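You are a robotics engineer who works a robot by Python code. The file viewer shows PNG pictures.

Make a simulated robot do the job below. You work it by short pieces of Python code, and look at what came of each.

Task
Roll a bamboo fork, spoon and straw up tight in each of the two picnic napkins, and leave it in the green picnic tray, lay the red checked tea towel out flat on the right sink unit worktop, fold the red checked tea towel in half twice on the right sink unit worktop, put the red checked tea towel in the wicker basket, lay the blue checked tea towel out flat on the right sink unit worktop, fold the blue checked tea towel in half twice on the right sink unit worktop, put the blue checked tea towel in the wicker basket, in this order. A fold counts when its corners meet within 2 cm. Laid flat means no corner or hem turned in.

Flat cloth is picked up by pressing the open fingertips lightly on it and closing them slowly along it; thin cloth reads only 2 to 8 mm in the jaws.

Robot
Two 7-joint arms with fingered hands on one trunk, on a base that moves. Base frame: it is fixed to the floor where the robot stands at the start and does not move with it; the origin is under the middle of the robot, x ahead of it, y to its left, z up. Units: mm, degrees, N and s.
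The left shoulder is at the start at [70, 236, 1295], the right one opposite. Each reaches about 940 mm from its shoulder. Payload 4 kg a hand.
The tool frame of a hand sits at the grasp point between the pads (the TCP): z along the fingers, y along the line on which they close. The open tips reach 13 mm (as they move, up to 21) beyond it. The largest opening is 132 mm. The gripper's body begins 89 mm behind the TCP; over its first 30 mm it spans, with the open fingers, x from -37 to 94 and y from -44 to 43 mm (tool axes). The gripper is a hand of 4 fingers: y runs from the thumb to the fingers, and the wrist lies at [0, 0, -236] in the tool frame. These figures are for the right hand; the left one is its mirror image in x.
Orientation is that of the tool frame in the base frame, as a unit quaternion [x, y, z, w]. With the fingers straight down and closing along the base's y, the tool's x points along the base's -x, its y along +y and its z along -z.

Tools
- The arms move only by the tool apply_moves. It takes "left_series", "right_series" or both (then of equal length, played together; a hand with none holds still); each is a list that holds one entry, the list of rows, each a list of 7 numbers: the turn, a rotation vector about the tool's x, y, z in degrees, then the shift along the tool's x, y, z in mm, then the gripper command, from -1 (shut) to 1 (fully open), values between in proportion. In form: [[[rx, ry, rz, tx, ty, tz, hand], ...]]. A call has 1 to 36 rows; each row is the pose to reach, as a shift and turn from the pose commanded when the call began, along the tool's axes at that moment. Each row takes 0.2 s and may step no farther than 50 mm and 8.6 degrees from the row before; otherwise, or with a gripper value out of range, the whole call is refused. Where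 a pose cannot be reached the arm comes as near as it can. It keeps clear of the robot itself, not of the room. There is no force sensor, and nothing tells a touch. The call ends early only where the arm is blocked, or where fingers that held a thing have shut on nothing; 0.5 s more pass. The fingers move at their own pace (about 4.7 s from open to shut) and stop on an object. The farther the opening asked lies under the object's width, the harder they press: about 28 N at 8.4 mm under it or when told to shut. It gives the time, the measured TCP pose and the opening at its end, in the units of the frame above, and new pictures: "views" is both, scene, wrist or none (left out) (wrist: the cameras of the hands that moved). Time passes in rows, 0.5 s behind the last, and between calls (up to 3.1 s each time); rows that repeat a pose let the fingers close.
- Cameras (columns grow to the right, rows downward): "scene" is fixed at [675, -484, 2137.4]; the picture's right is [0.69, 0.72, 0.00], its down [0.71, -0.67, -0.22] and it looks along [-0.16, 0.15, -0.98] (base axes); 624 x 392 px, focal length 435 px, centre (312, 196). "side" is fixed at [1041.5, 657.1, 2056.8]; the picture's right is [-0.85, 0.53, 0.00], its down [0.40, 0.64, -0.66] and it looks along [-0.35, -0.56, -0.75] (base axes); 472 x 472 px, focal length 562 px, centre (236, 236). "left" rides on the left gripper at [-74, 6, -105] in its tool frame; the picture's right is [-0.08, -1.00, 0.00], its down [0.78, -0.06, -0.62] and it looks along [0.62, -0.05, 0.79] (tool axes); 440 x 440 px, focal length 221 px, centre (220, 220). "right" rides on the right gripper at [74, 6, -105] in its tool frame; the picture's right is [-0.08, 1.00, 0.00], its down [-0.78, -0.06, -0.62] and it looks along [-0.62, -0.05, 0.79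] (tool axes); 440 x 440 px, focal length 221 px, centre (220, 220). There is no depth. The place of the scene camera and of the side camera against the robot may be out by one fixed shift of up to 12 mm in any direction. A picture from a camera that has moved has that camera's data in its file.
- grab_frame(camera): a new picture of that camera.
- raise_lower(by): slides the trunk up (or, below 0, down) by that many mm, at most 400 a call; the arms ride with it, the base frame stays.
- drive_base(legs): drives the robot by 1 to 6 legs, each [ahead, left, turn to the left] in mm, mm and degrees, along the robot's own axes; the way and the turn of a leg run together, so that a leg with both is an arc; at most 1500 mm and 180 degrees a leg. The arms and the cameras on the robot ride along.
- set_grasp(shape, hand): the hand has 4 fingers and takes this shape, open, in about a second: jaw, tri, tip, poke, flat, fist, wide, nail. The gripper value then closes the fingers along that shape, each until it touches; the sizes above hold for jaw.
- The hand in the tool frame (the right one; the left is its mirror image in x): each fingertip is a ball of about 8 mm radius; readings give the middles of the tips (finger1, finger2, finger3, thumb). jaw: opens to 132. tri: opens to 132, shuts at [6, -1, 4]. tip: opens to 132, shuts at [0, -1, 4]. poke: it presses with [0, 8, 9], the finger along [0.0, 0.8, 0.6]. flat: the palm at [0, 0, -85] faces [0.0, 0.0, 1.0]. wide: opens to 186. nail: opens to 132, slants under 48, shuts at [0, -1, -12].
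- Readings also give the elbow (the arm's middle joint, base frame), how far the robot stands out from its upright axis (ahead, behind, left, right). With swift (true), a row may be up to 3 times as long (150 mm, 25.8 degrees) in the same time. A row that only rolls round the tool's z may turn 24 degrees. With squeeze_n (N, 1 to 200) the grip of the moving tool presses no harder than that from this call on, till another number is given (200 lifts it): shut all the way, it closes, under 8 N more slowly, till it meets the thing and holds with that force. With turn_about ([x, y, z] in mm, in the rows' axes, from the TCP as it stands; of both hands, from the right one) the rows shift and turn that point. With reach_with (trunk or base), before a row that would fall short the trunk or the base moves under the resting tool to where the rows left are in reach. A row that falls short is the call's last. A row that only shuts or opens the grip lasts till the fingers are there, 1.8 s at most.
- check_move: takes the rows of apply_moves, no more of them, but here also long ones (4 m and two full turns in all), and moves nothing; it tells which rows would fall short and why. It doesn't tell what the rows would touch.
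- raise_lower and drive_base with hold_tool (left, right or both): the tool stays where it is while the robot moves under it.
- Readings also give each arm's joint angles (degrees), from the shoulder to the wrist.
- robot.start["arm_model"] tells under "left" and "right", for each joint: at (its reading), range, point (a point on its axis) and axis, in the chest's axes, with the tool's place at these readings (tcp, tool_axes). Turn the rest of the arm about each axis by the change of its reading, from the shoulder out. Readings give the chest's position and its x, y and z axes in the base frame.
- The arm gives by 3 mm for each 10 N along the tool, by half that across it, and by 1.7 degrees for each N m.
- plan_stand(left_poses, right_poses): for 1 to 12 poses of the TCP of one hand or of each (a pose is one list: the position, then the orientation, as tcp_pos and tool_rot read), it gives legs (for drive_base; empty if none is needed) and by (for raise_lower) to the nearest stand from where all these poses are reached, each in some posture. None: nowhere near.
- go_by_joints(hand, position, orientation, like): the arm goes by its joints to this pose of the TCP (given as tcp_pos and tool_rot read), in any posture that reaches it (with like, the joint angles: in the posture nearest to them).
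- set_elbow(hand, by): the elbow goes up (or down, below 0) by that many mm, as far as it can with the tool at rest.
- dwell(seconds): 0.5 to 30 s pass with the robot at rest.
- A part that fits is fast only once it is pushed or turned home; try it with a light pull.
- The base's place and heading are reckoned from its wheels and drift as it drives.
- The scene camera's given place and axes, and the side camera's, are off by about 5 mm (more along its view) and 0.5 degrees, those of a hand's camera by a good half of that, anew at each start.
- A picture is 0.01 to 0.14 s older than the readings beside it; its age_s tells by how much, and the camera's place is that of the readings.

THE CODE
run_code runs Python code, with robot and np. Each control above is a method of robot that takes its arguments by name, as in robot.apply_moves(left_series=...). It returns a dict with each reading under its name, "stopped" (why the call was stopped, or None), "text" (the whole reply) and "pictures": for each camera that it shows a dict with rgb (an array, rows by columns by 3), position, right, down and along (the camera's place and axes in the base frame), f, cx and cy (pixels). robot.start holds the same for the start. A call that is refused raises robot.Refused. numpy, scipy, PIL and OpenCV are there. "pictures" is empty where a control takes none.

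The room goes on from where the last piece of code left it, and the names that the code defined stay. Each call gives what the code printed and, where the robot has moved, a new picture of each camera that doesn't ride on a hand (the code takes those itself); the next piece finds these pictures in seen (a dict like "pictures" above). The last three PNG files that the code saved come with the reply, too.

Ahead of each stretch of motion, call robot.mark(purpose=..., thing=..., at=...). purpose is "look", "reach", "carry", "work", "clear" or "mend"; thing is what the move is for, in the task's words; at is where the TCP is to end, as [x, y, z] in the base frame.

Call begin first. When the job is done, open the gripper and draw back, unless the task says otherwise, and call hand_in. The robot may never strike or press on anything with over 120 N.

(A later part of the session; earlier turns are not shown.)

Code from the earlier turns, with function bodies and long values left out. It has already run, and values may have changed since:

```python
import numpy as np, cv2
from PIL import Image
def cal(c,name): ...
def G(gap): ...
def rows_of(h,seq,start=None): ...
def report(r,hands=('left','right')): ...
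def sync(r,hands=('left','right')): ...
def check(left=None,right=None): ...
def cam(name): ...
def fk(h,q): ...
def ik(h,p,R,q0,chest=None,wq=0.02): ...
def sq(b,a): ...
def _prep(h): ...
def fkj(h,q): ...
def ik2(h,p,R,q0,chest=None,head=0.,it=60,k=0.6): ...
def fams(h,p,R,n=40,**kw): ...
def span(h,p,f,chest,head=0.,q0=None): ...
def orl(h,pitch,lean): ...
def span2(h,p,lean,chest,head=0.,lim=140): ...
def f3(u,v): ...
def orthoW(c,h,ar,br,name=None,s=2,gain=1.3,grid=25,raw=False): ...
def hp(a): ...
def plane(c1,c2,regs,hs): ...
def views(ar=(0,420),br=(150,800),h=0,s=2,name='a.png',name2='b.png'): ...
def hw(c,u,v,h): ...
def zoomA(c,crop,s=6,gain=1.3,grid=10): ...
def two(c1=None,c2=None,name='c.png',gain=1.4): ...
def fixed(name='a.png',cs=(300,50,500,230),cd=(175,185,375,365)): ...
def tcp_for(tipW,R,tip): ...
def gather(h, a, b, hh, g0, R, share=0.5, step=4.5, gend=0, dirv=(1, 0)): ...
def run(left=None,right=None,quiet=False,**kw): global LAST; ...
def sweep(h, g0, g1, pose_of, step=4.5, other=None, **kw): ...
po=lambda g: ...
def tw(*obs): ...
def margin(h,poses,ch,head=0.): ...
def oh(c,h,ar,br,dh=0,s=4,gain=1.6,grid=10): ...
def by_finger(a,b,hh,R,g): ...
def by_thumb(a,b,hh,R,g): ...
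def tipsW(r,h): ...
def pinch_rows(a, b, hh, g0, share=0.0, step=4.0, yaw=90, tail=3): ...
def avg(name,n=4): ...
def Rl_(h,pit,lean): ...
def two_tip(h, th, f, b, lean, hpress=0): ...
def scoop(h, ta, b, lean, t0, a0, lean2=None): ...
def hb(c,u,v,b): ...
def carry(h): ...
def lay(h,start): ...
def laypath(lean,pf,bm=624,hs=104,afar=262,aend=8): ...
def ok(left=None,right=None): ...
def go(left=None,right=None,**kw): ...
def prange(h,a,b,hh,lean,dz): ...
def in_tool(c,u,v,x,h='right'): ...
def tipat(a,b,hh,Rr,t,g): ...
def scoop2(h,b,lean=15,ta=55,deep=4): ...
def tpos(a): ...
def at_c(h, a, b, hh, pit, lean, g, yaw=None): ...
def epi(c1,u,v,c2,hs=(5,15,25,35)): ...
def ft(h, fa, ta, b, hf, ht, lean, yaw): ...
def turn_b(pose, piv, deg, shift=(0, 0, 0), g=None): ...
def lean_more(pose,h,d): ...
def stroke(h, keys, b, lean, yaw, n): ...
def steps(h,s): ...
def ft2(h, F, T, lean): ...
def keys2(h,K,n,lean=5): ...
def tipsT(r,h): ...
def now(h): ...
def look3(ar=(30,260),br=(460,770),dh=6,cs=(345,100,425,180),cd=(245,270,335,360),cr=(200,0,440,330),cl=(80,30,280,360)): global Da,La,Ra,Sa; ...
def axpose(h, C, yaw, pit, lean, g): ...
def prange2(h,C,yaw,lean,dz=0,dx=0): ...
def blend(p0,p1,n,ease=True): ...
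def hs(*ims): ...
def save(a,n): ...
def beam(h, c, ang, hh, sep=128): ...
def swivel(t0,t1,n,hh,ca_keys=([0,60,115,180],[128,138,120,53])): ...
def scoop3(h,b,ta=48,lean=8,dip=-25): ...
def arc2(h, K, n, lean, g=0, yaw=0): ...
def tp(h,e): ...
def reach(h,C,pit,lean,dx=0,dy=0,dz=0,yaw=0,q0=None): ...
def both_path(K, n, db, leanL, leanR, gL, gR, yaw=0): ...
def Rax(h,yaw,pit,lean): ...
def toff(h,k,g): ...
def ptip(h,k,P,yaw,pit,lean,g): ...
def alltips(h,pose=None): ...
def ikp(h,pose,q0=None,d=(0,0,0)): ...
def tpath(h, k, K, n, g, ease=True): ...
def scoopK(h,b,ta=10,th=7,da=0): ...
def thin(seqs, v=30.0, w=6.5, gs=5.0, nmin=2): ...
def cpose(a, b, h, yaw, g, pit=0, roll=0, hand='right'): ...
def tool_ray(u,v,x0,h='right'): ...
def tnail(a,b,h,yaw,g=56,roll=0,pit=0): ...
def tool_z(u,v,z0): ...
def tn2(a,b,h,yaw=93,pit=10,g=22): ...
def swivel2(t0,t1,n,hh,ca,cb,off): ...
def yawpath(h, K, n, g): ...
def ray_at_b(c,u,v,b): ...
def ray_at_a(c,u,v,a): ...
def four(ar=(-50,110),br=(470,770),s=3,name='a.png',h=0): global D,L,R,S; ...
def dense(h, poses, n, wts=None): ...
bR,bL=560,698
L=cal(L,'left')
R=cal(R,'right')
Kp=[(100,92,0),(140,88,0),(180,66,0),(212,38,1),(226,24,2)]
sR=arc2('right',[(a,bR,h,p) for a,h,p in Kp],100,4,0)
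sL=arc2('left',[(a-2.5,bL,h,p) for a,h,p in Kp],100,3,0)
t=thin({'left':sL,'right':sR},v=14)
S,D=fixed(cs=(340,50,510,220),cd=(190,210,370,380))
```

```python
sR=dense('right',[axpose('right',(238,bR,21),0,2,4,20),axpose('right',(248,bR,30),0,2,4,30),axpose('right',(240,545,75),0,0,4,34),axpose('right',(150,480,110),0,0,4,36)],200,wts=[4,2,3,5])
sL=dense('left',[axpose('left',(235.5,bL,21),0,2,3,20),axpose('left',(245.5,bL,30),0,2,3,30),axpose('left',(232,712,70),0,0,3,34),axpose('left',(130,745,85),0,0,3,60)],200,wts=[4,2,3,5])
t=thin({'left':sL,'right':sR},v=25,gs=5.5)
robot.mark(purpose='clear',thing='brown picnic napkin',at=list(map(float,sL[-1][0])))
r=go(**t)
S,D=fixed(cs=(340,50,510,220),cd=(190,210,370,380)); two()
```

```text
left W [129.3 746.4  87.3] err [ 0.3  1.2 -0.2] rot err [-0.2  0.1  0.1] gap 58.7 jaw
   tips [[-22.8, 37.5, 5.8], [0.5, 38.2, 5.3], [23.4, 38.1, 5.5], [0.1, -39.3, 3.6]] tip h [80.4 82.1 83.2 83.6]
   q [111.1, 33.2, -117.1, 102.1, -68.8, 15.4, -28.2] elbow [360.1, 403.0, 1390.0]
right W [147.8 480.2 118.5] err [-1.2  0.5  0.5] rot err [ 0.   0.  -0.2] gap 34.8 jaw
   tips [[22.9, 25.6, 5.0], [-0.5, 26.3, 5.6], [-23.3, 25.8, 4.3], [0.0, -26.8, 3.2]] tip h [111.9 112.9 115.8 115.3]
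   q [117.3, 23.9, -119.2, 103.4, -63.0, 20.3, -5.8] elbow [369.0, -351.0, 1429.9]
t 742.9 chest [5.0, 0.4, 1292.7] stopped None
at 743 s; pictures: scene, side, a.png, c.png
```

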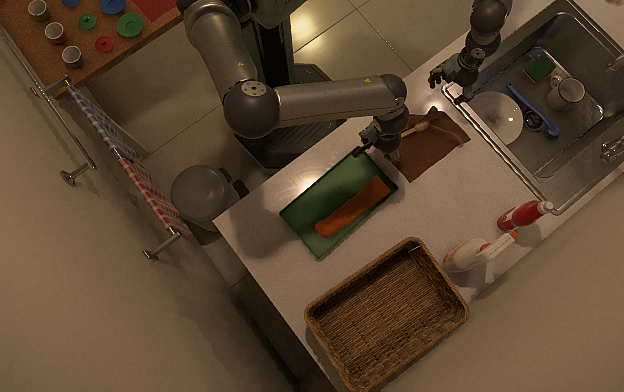

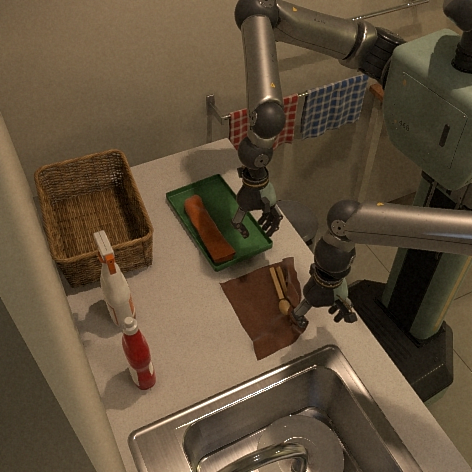

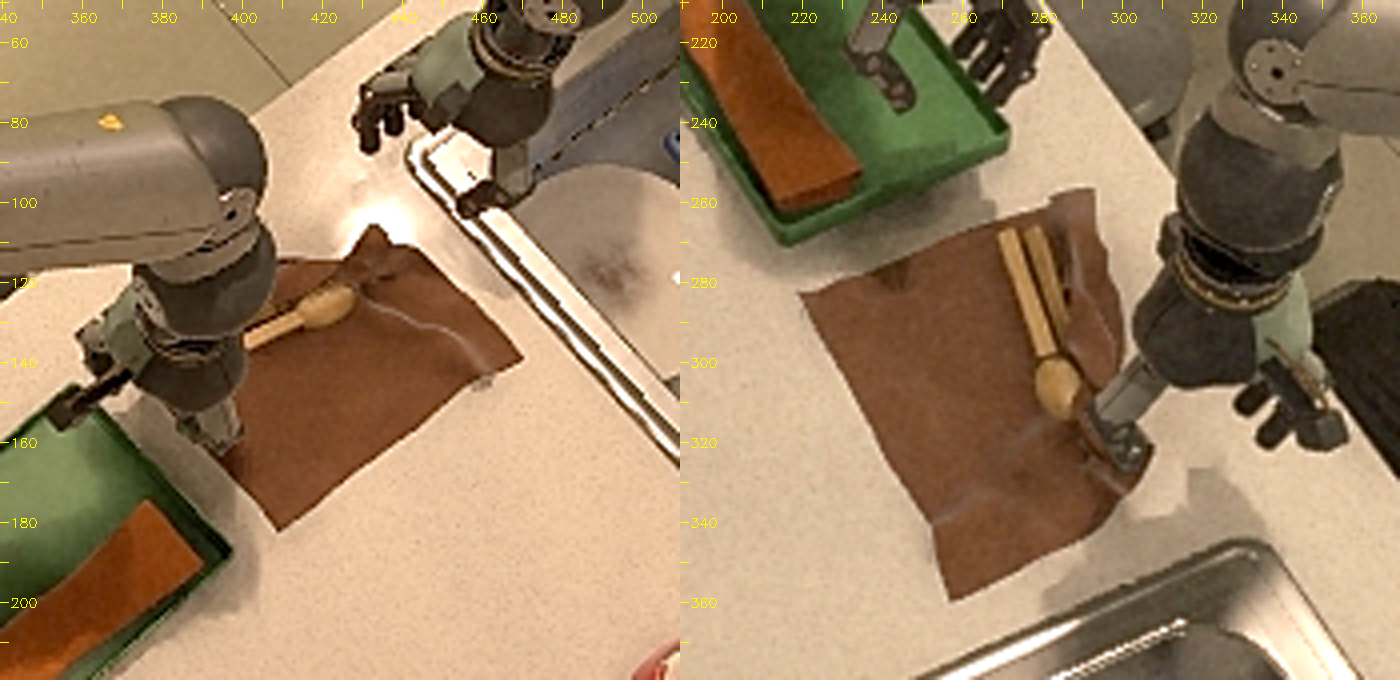

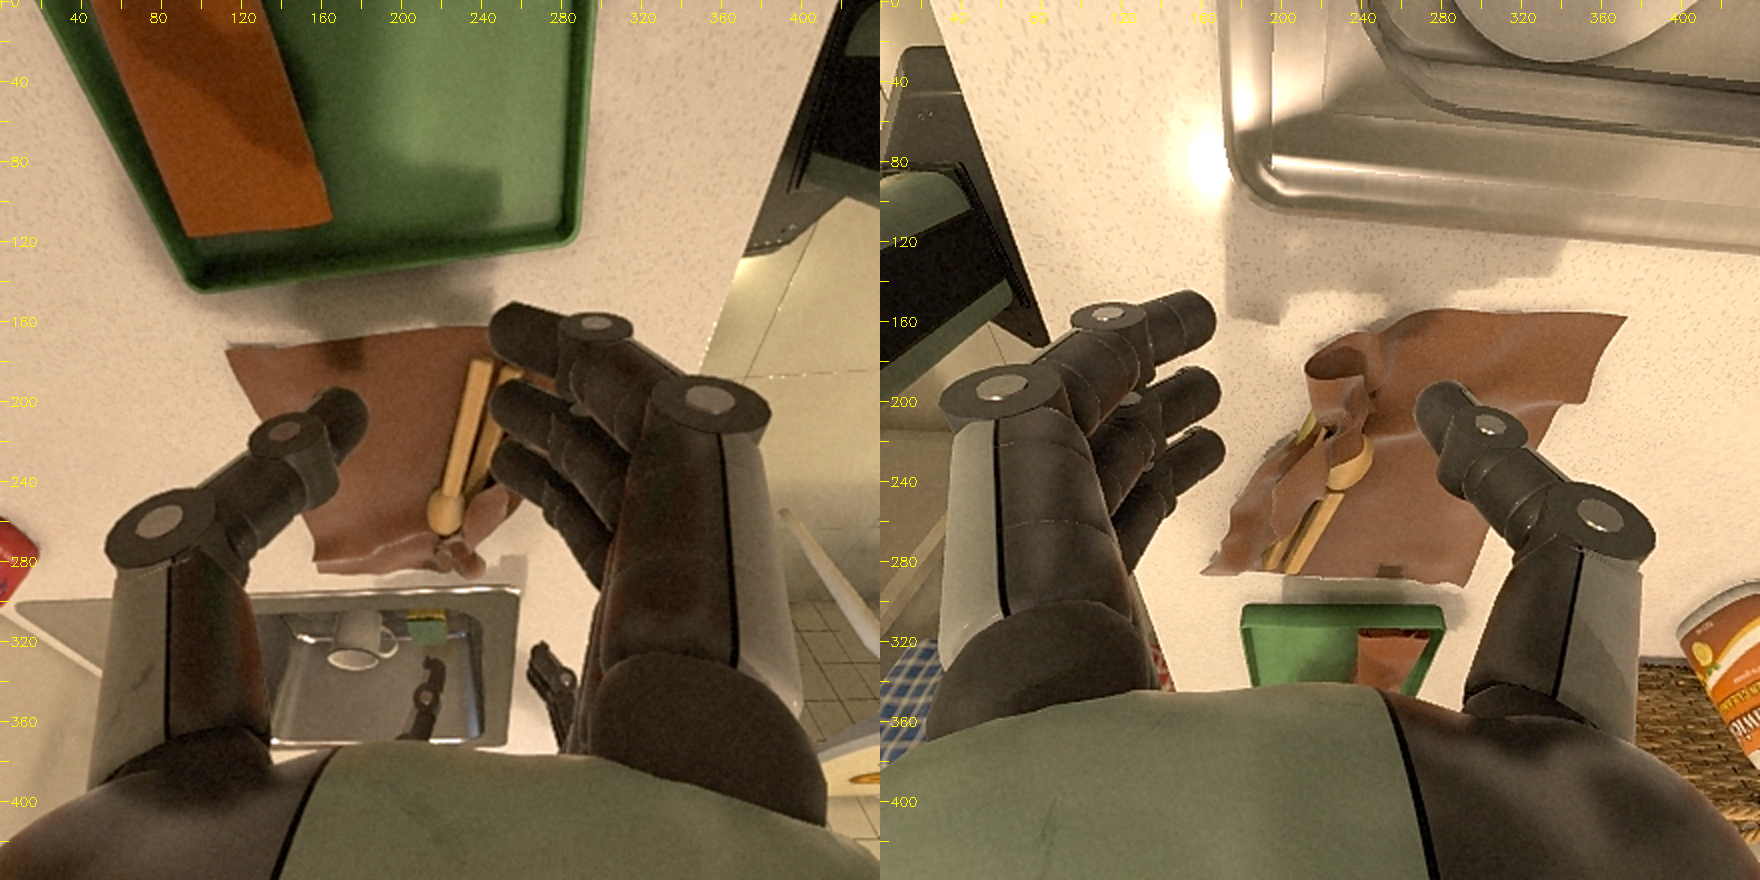

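```python
S=avg('scene',6); D=avg('side',6); L=avg('left',6); R=avg('right',6)
Image.fromarray(np.hstack([zoomA(L,(160,150,280,295),7,1.5),zoomA(R,(190,170,290,295),8,1.7)[:1015][:1000].repeat(1,0) if False else np.pad(zoomA(R,(190,170,290,295),8,1.7),((0,15),(0,0),(0,0)))])).save('c.png')
ar,br=(30,270),(490,780)
Sx=cal(S,'scene');Dx=cal(D,'side')
Image.fromarray(np.vstack([np.hstack([orthoW(Sx,4,ar,br,s=3,gain=1.8,grid=20),orthoW(Dx,4,ar,br,s=3,gain=1.5,grid=20)]),np.hstack([oh(R,'right',ar,br,dh=4,s=3,grid=20),oh(L,'left',ar,br,dh=4,s=3,grid=20)])])).save('a.png')
```

```text
at 743 s; pictures: c.png, a.png
```

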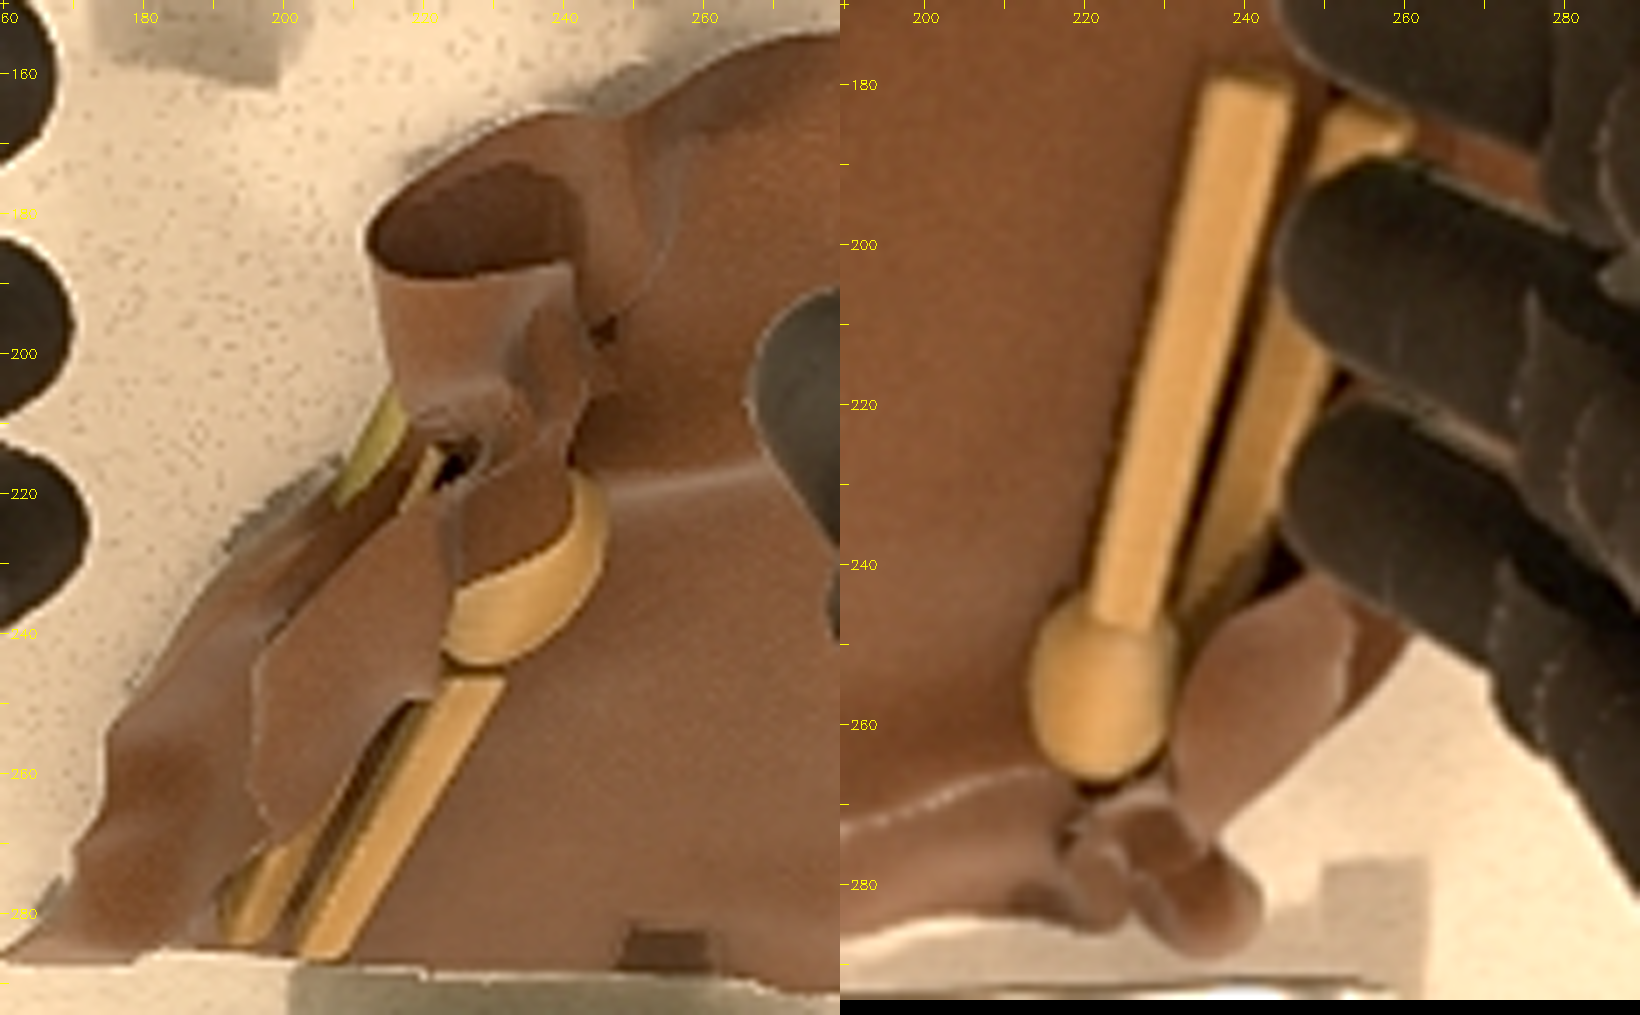

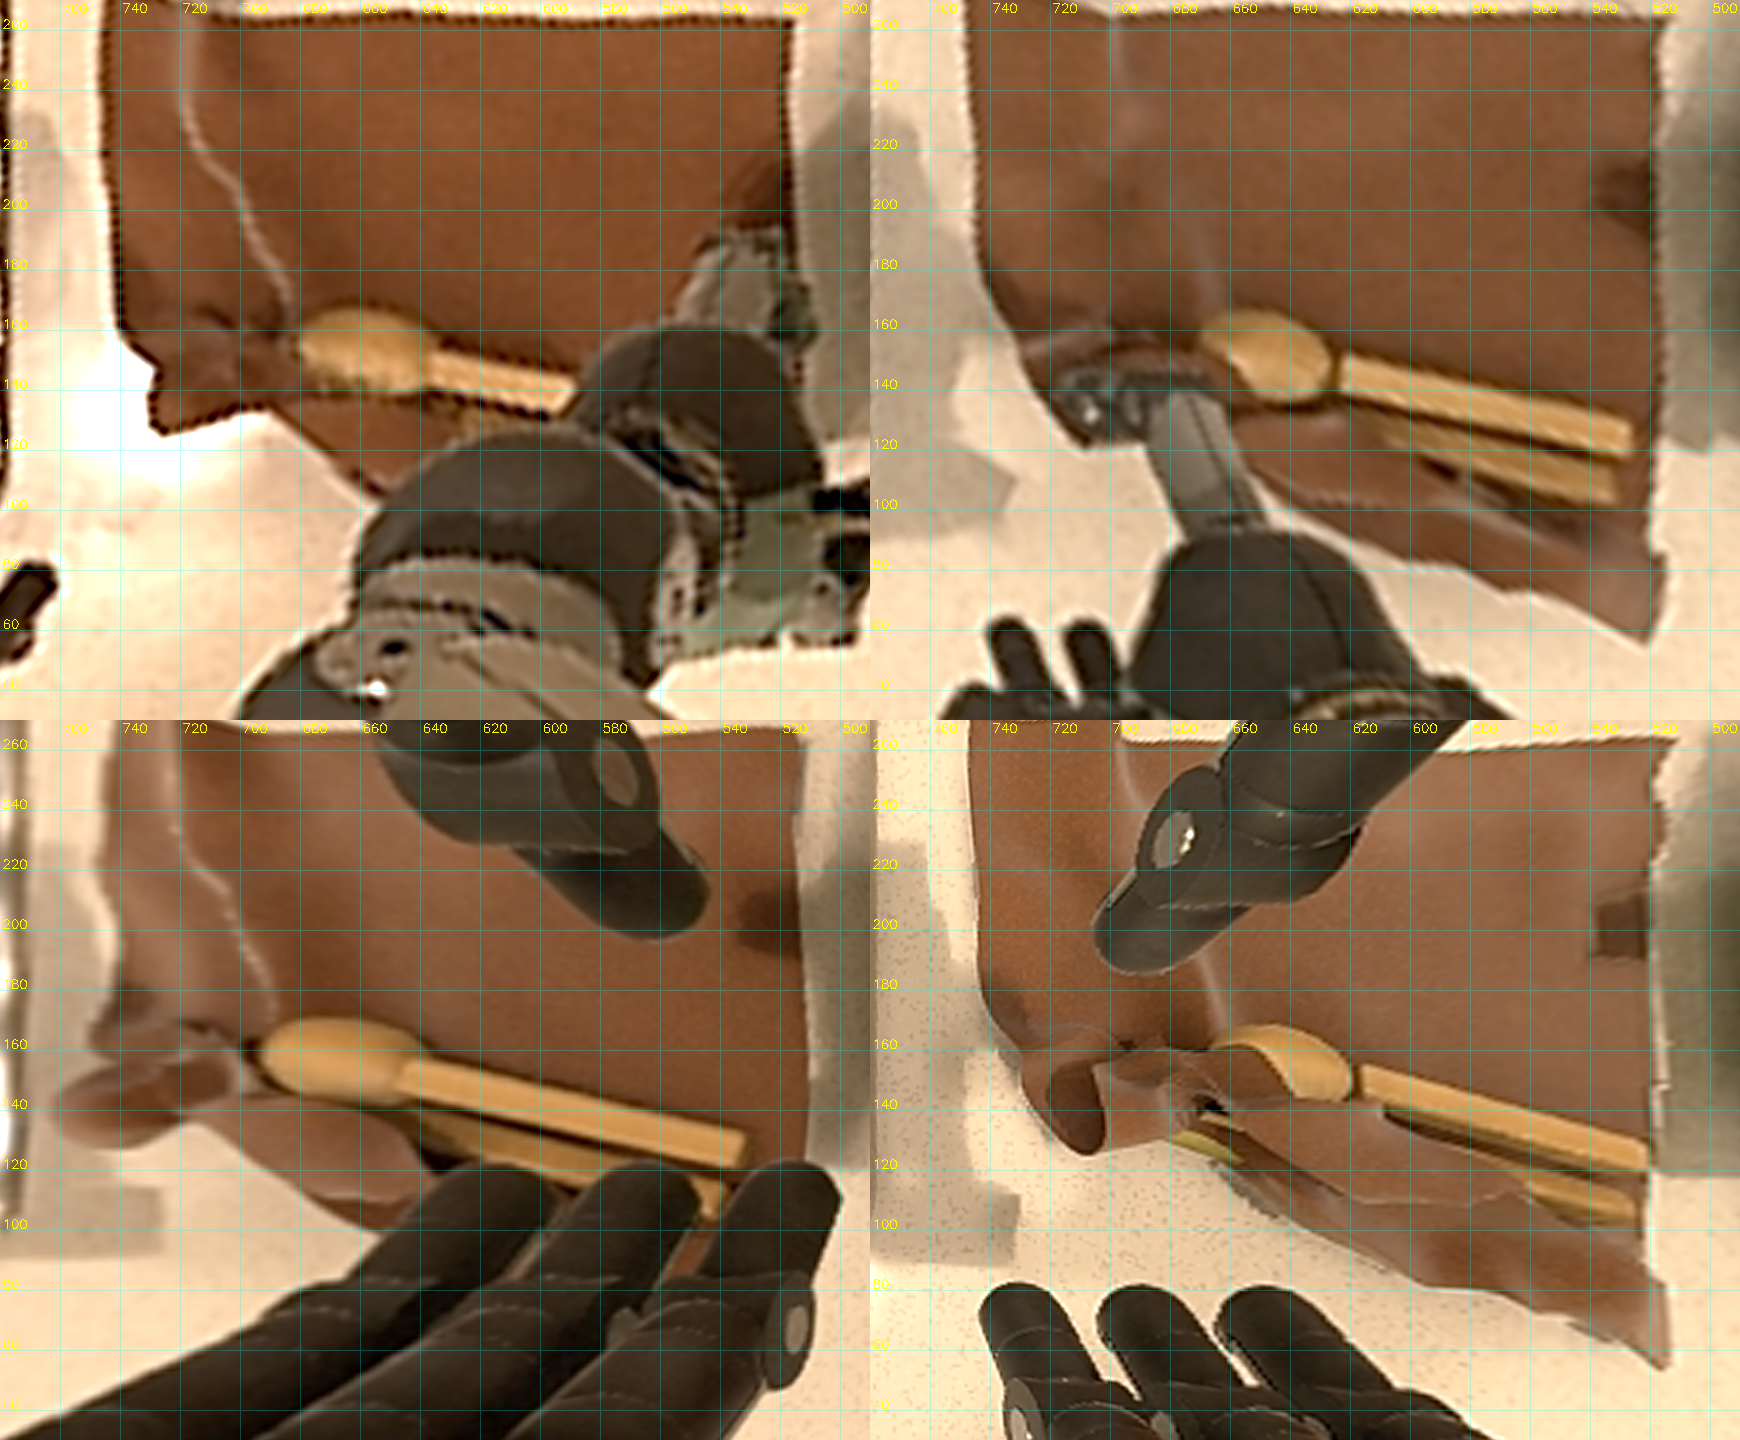

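```python
sL=dense('left',[axpose('left',(140,720,50),0,0,8,48),axpose('left',(142,713,19),0,0,8,44)],100)
t=thin({'left':sL},v=18)
t['left']+=[axpose('left',(141,713,19),0,0,8,g) for g in(38,32,26,20,14,8,0,0)]
robot.mark(purpose='mend',thing='brown picnic napkin corner',at=list(map(float,sL[-1][0])))
r=go(**t,squeeze_n=8)
two()
```

```text
left W [140.5 715.2  21.5] err [0.5 1.5 0. ] rot err [0.1 0.1 0.2] gap 9.9 jaw
   tips [[-22.4, 10.1, 3.9], [0.8, 11.5, 4.7], [23.3, 10.6, 3.7], [0.2, -7.2, 1.3]] tip h [14.5 16.9 21.1 20.3]
   q [102.8, 31.1, -118.2, 97.7, -60.0, 11.8, -29.2] elbow [377.0, 391.1, 1348.2]
t 747.3 chest [5.2, 0.4, 1292.9] stopped None
at 747 s; pictures: scene, side, c.png
```

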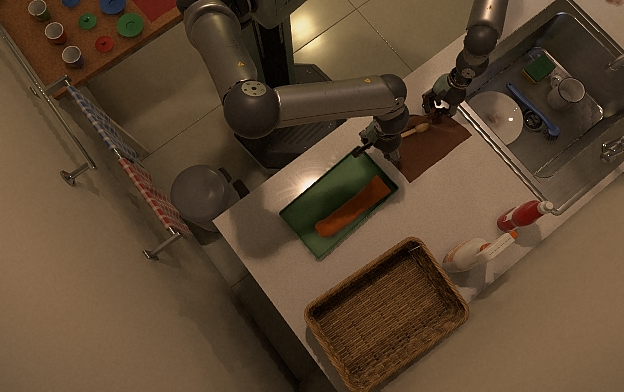

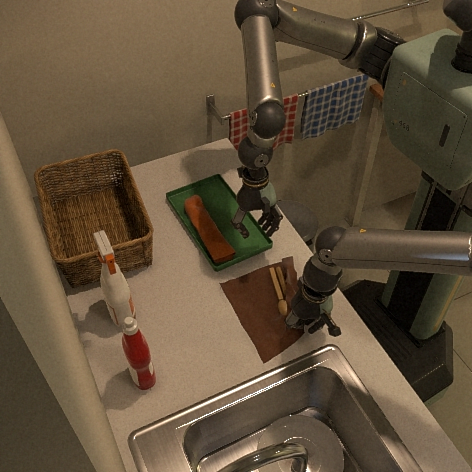

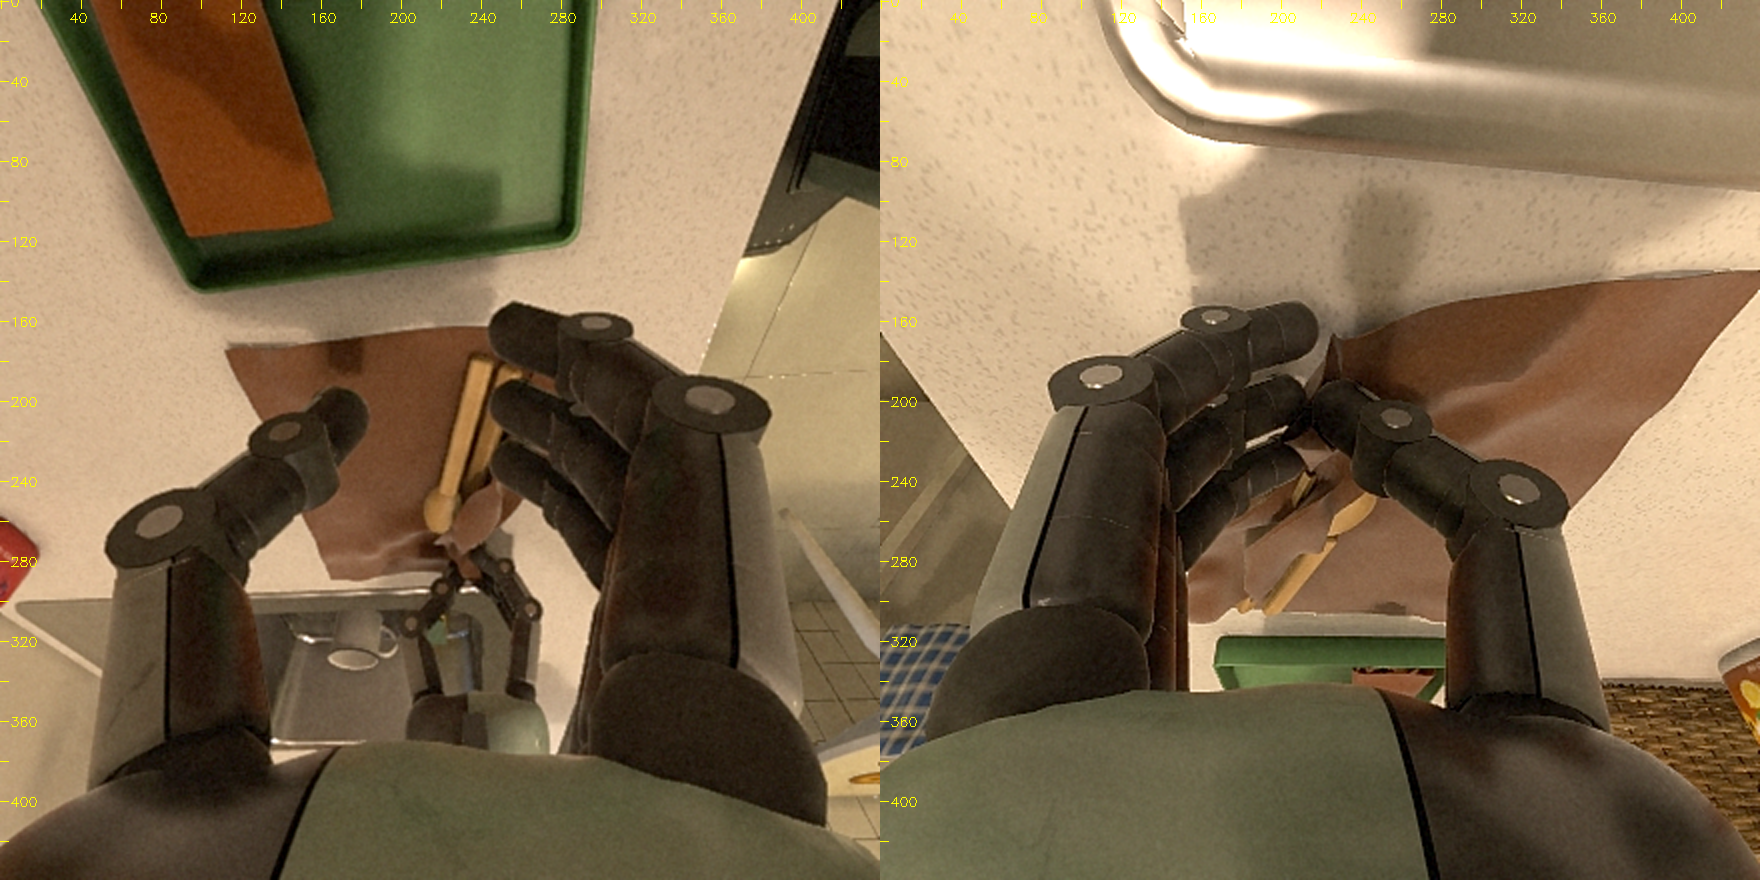

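```python
sL=dense('left',[axpose('left',(141,722,34),0,0,8,0),axpose('left',(132,738,58),0,0,8,0)],100)
t=thin({'left':sL},v=9)
r=go(**t)
S,D=fixed(cs=(340,50,510,220),cd=(190,210,370,380)); R,L=two()
Image.fromarray(np.hstack([zoomA(L,(160,170,290,310),7,1.6),zoomA(R,(170,170,300,310),7,1.7)])).save('b.png')
```

```text
left W [130.9 740.   59.8] err [-0.1  1.4 -0.7] rot err [0.1 0.1 0.2] gap 3.7 jaw
   tips [[-23.8, 5.4, 4.2], [-0.1, 12.4, 5.2], [22.9, 8.6, 3.8], [0.4, -6.1, 1.8]] tip h [52.3 54.6 59.3 58.1]
   q [107.3, 35.9, -117.2, 101.6, -63.5, 14.3, -30.2] elbow [358.9, 417.1, 1368.0]
t 749.1 chest [5.0, 0.6, 1292.9] stopped None
at 749 s; pictures: scene, side, a.png, c.png, b.png
```

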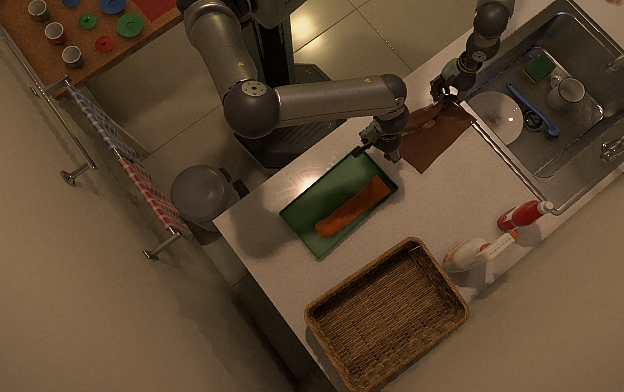

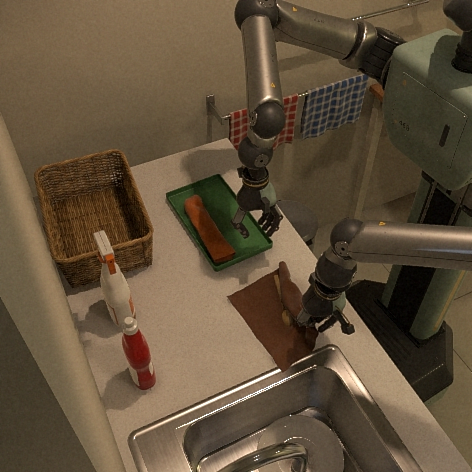

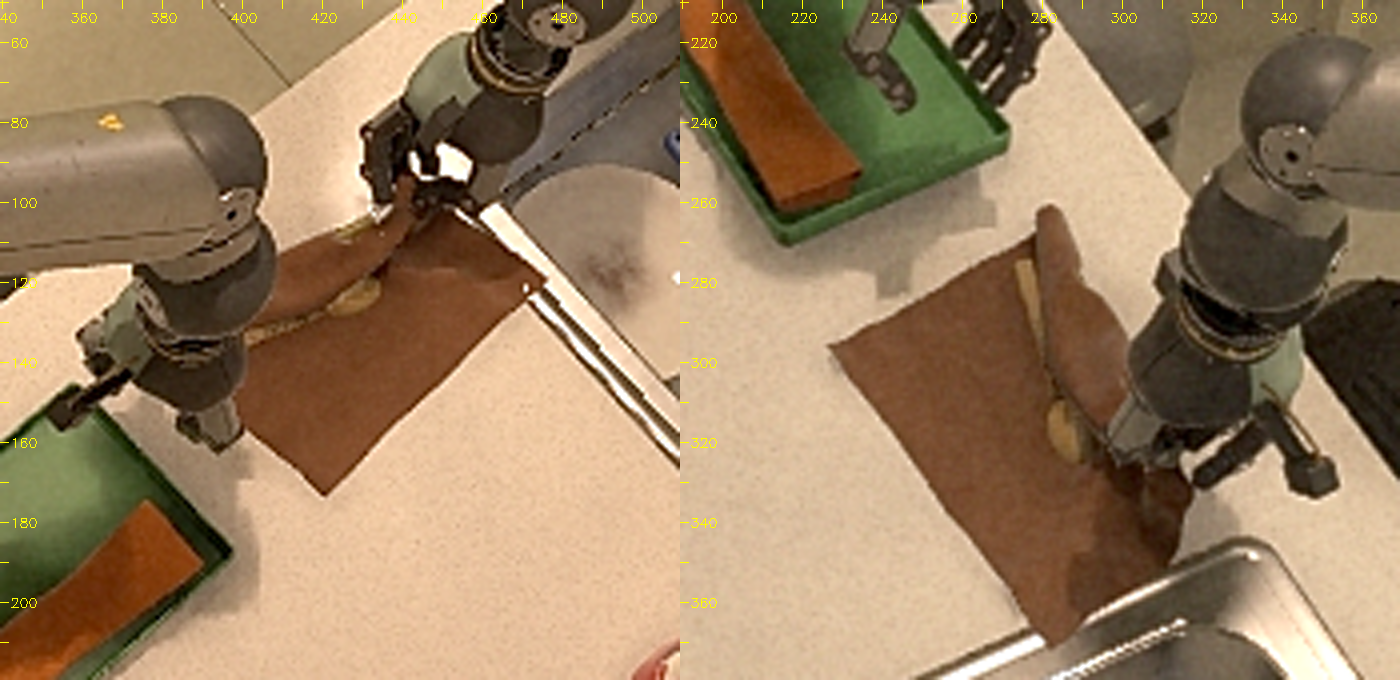

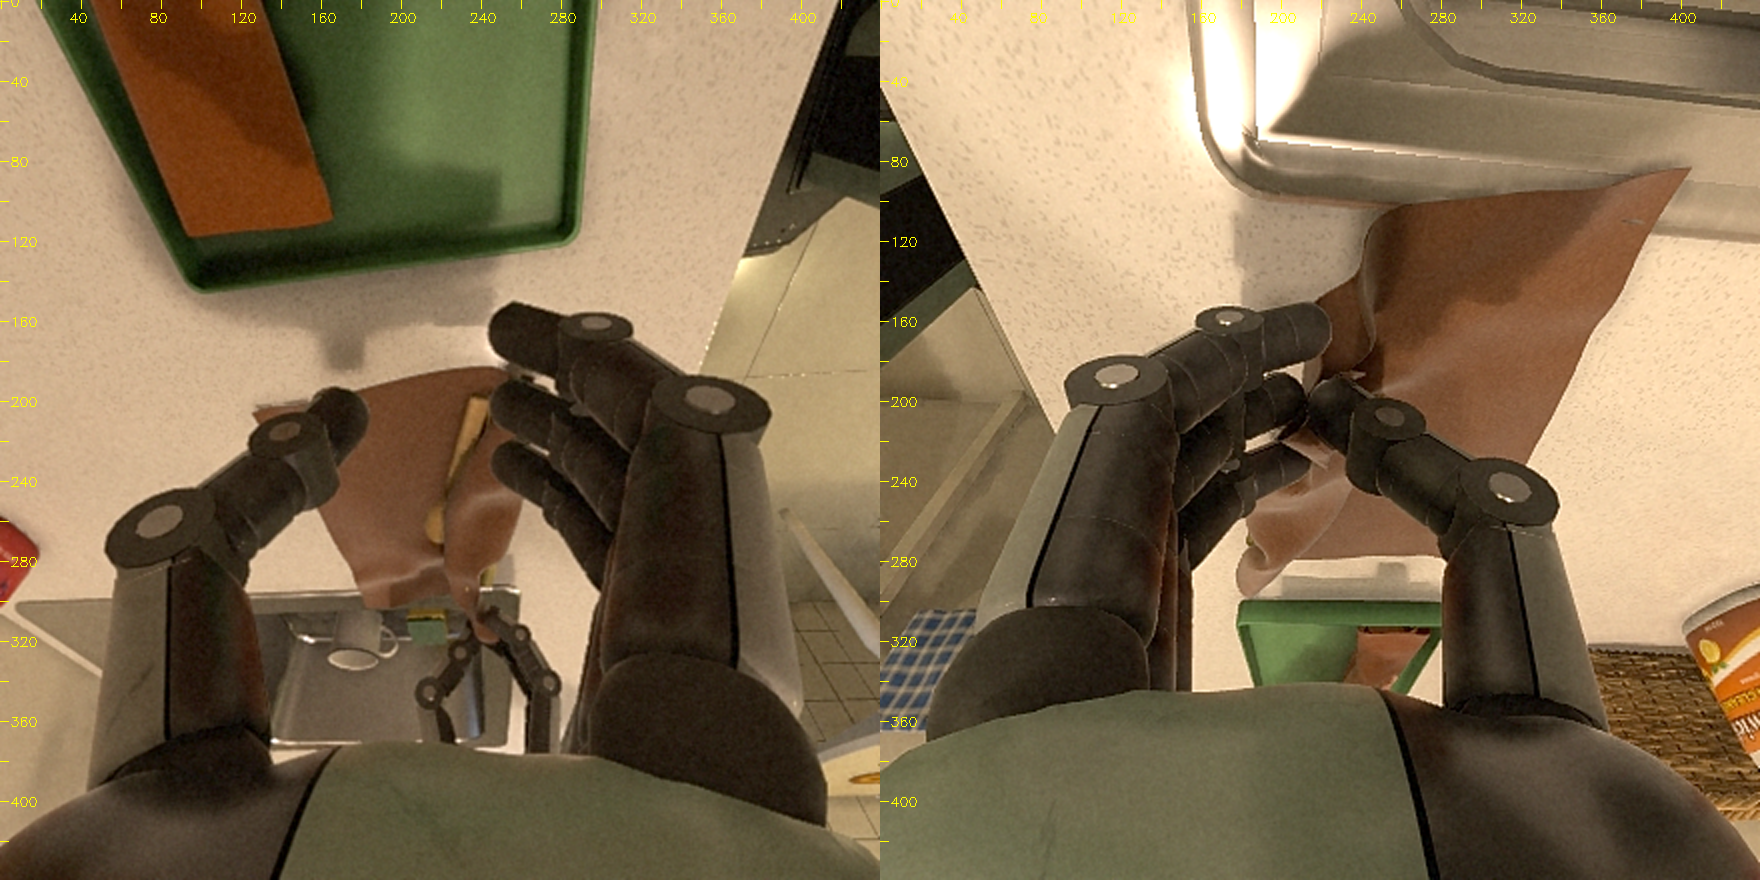

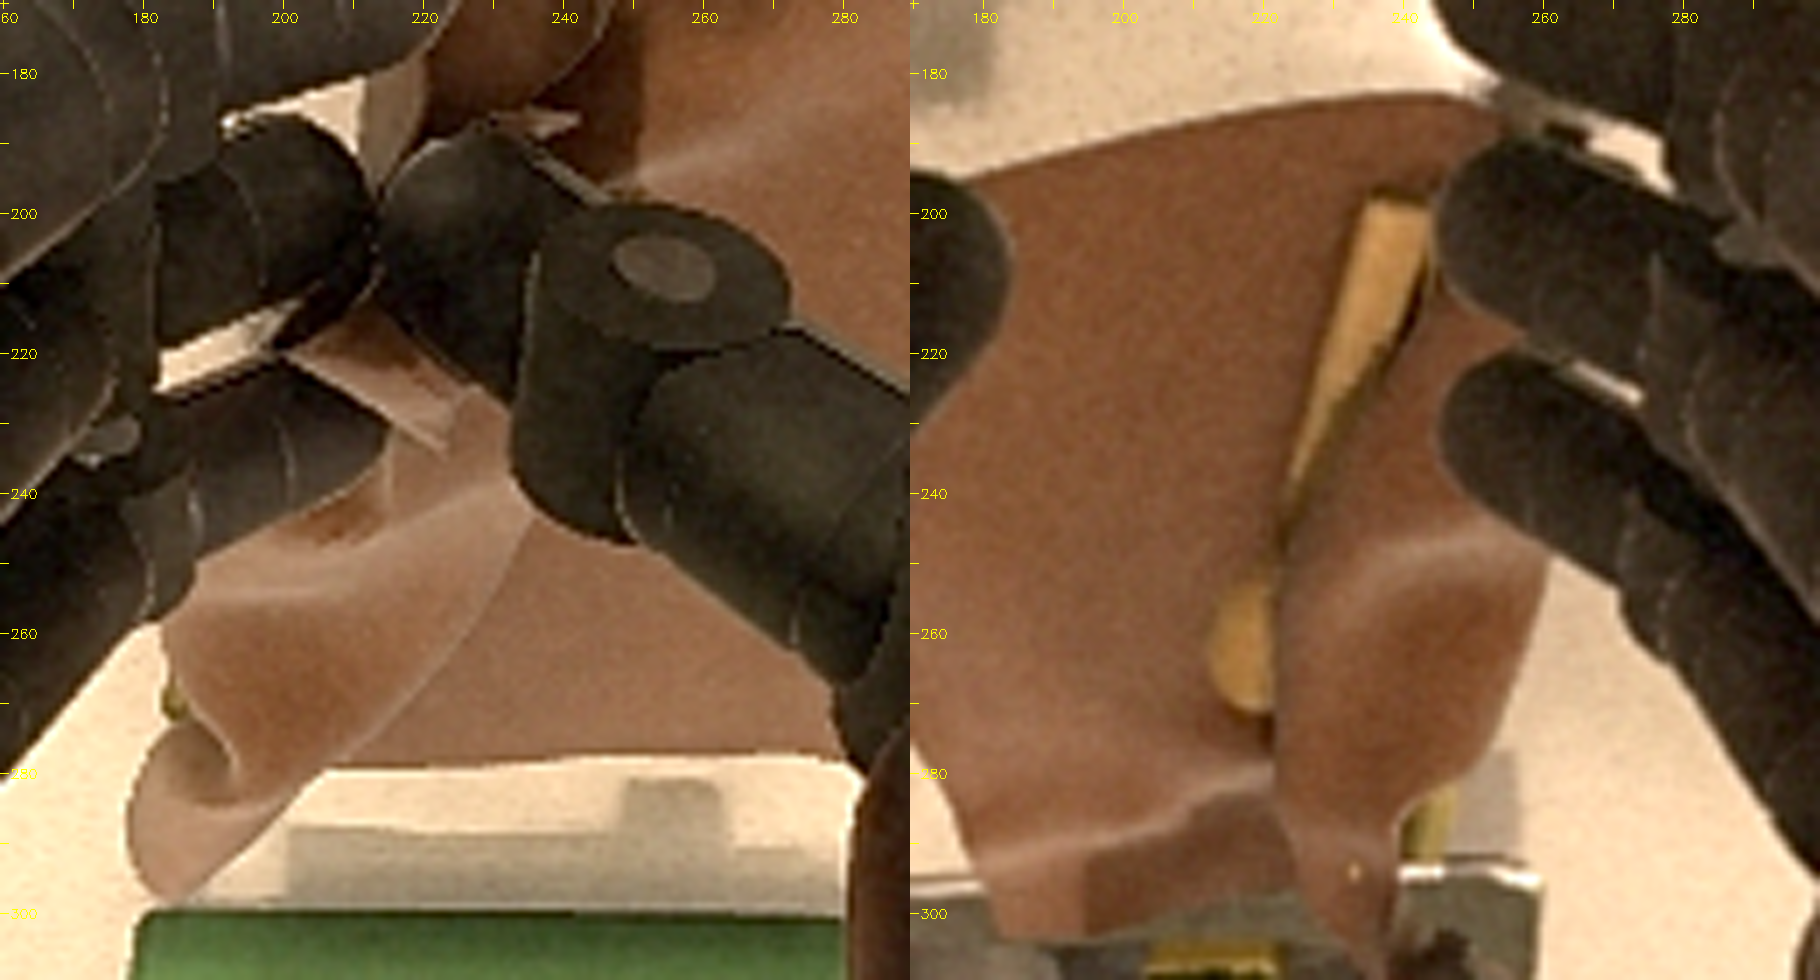

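```python
S=avg('scene',8); D=avg('side',8); L=avg('left',6); R=avg('right',6)
Image.fromarray(np.hstack([zoomA(S,(395,85,460,140),14,1.6),zoomA(D,(270,255,325,332),10,1.7)])).save('a.png')
Image.fromarray(np.hstack([zoomA(L,(170,220,240,305),10,1.9),zoomA(R,(205,245,275,330),10,1.9)])).save('b.png')
Sx,Dx,Lx,Rx=cal(S,'scene'),cal(D,'side'),cal(L,'left'),cal(R,'right')
for h in (4,15,25): print(h,hw(Sx,424,109,h),hw(Sx,437,102,h),hw(Rx,244,283,h),hw(Rx,243,293,h),hw(Lx,184,269,h))
```

```text
4 [117.7 699.9   4. ] [124.8 745.7   4. ] [124.1 748.8   4. ] [126.2 783.1   4. ] [ 96.7 571.7   4. ]
15 [119.7 694.7  15. ] [126.7 740.   15. ] [124.9 731.   15. ] [126.9 763.5  15. ] [ 98.8 590.1  15. ]
25 [121.5 689.9  25. ] [128.5 734.8  25. ] [125.6 714.8  25. ] [127.5 745.7  25. ] [100.6 606.7  25. ]
at 749 s; pictures: a.png, b.png
```

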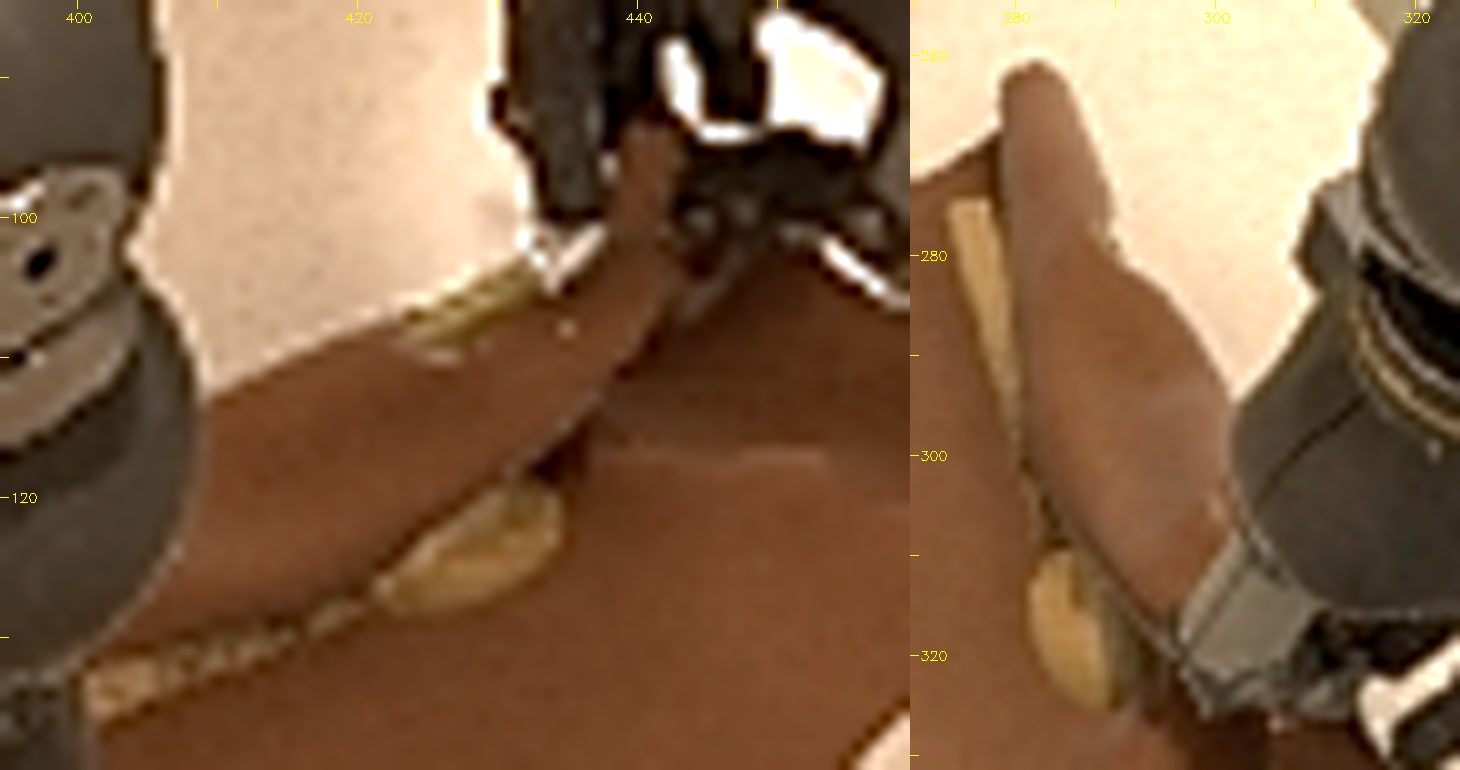

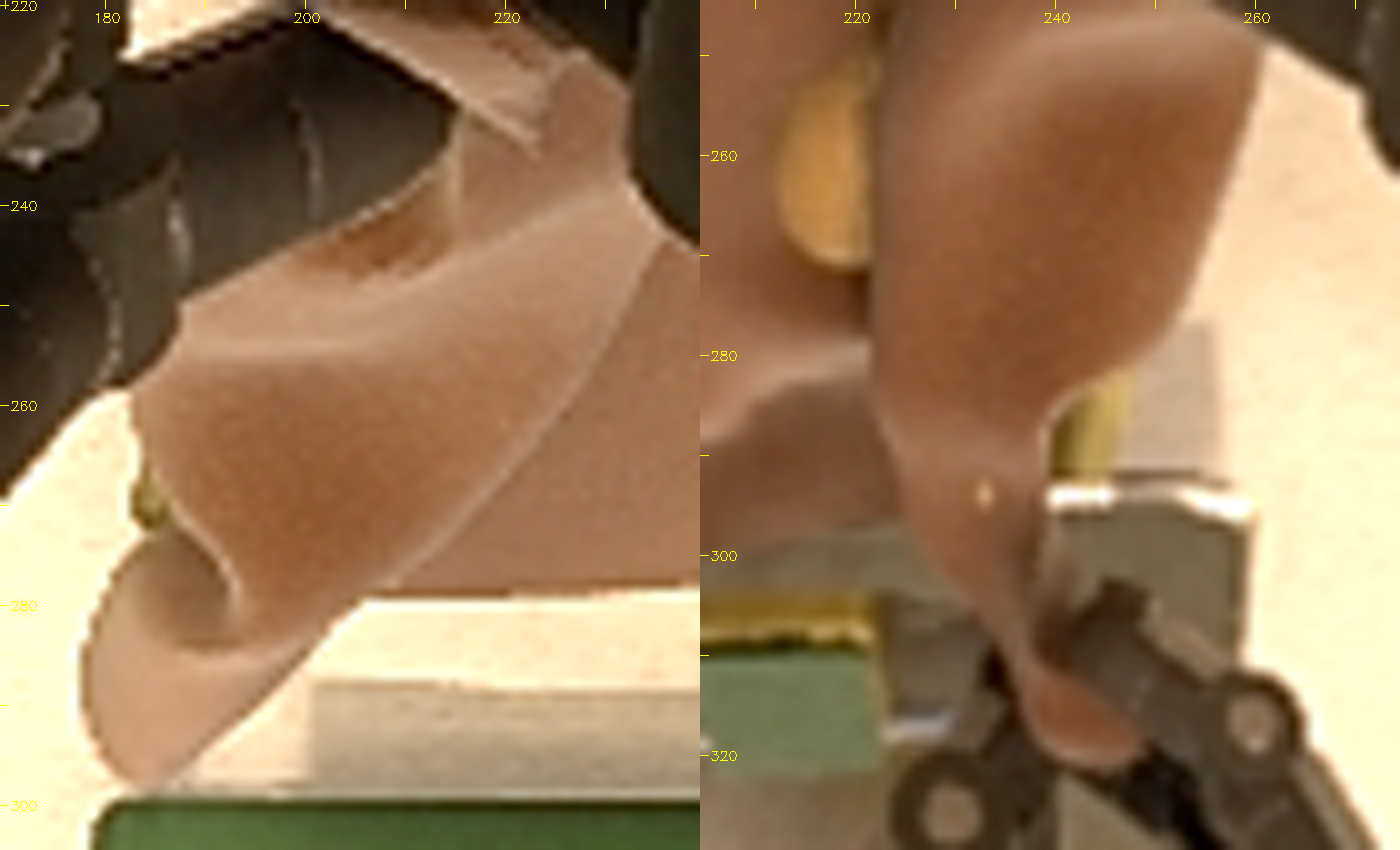

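```python
sL=dense('left',[axpose('left',(128,728,85),0,0,8,0),axpose('left',(118,708,120),0,0,8,0)],100)
t=thin({'left':sL},v=11)
r=go(**t)
S,D=fixed(cs=(340,50,510,220),cd=(190,210,370,380)); R,L=two()
```

```text
left W [116.8 710.1 122. ] err [-0.2  1.5 -0.5] rot err [-0.   0.   0.2] gap 2.2 jaw
   tips [[-22.9, 4.7, 3.5], [-0.5, 12.2, 5.9], [23.2, 7.0, 3.4], [0.4, -6.1, 1.8]] tip h [115.3 116.1 121.9 120.3]
   q [113.3, 34.4, -113.2, 106.0, -67.8, 18.9, -23.9] elbow [352.9, 407.9, 1401.9]
t 751.1 chest [5.0, 0.1, 1292.9] stopped None
at 752 s; pictures: scene, side, a.png, c.png
```

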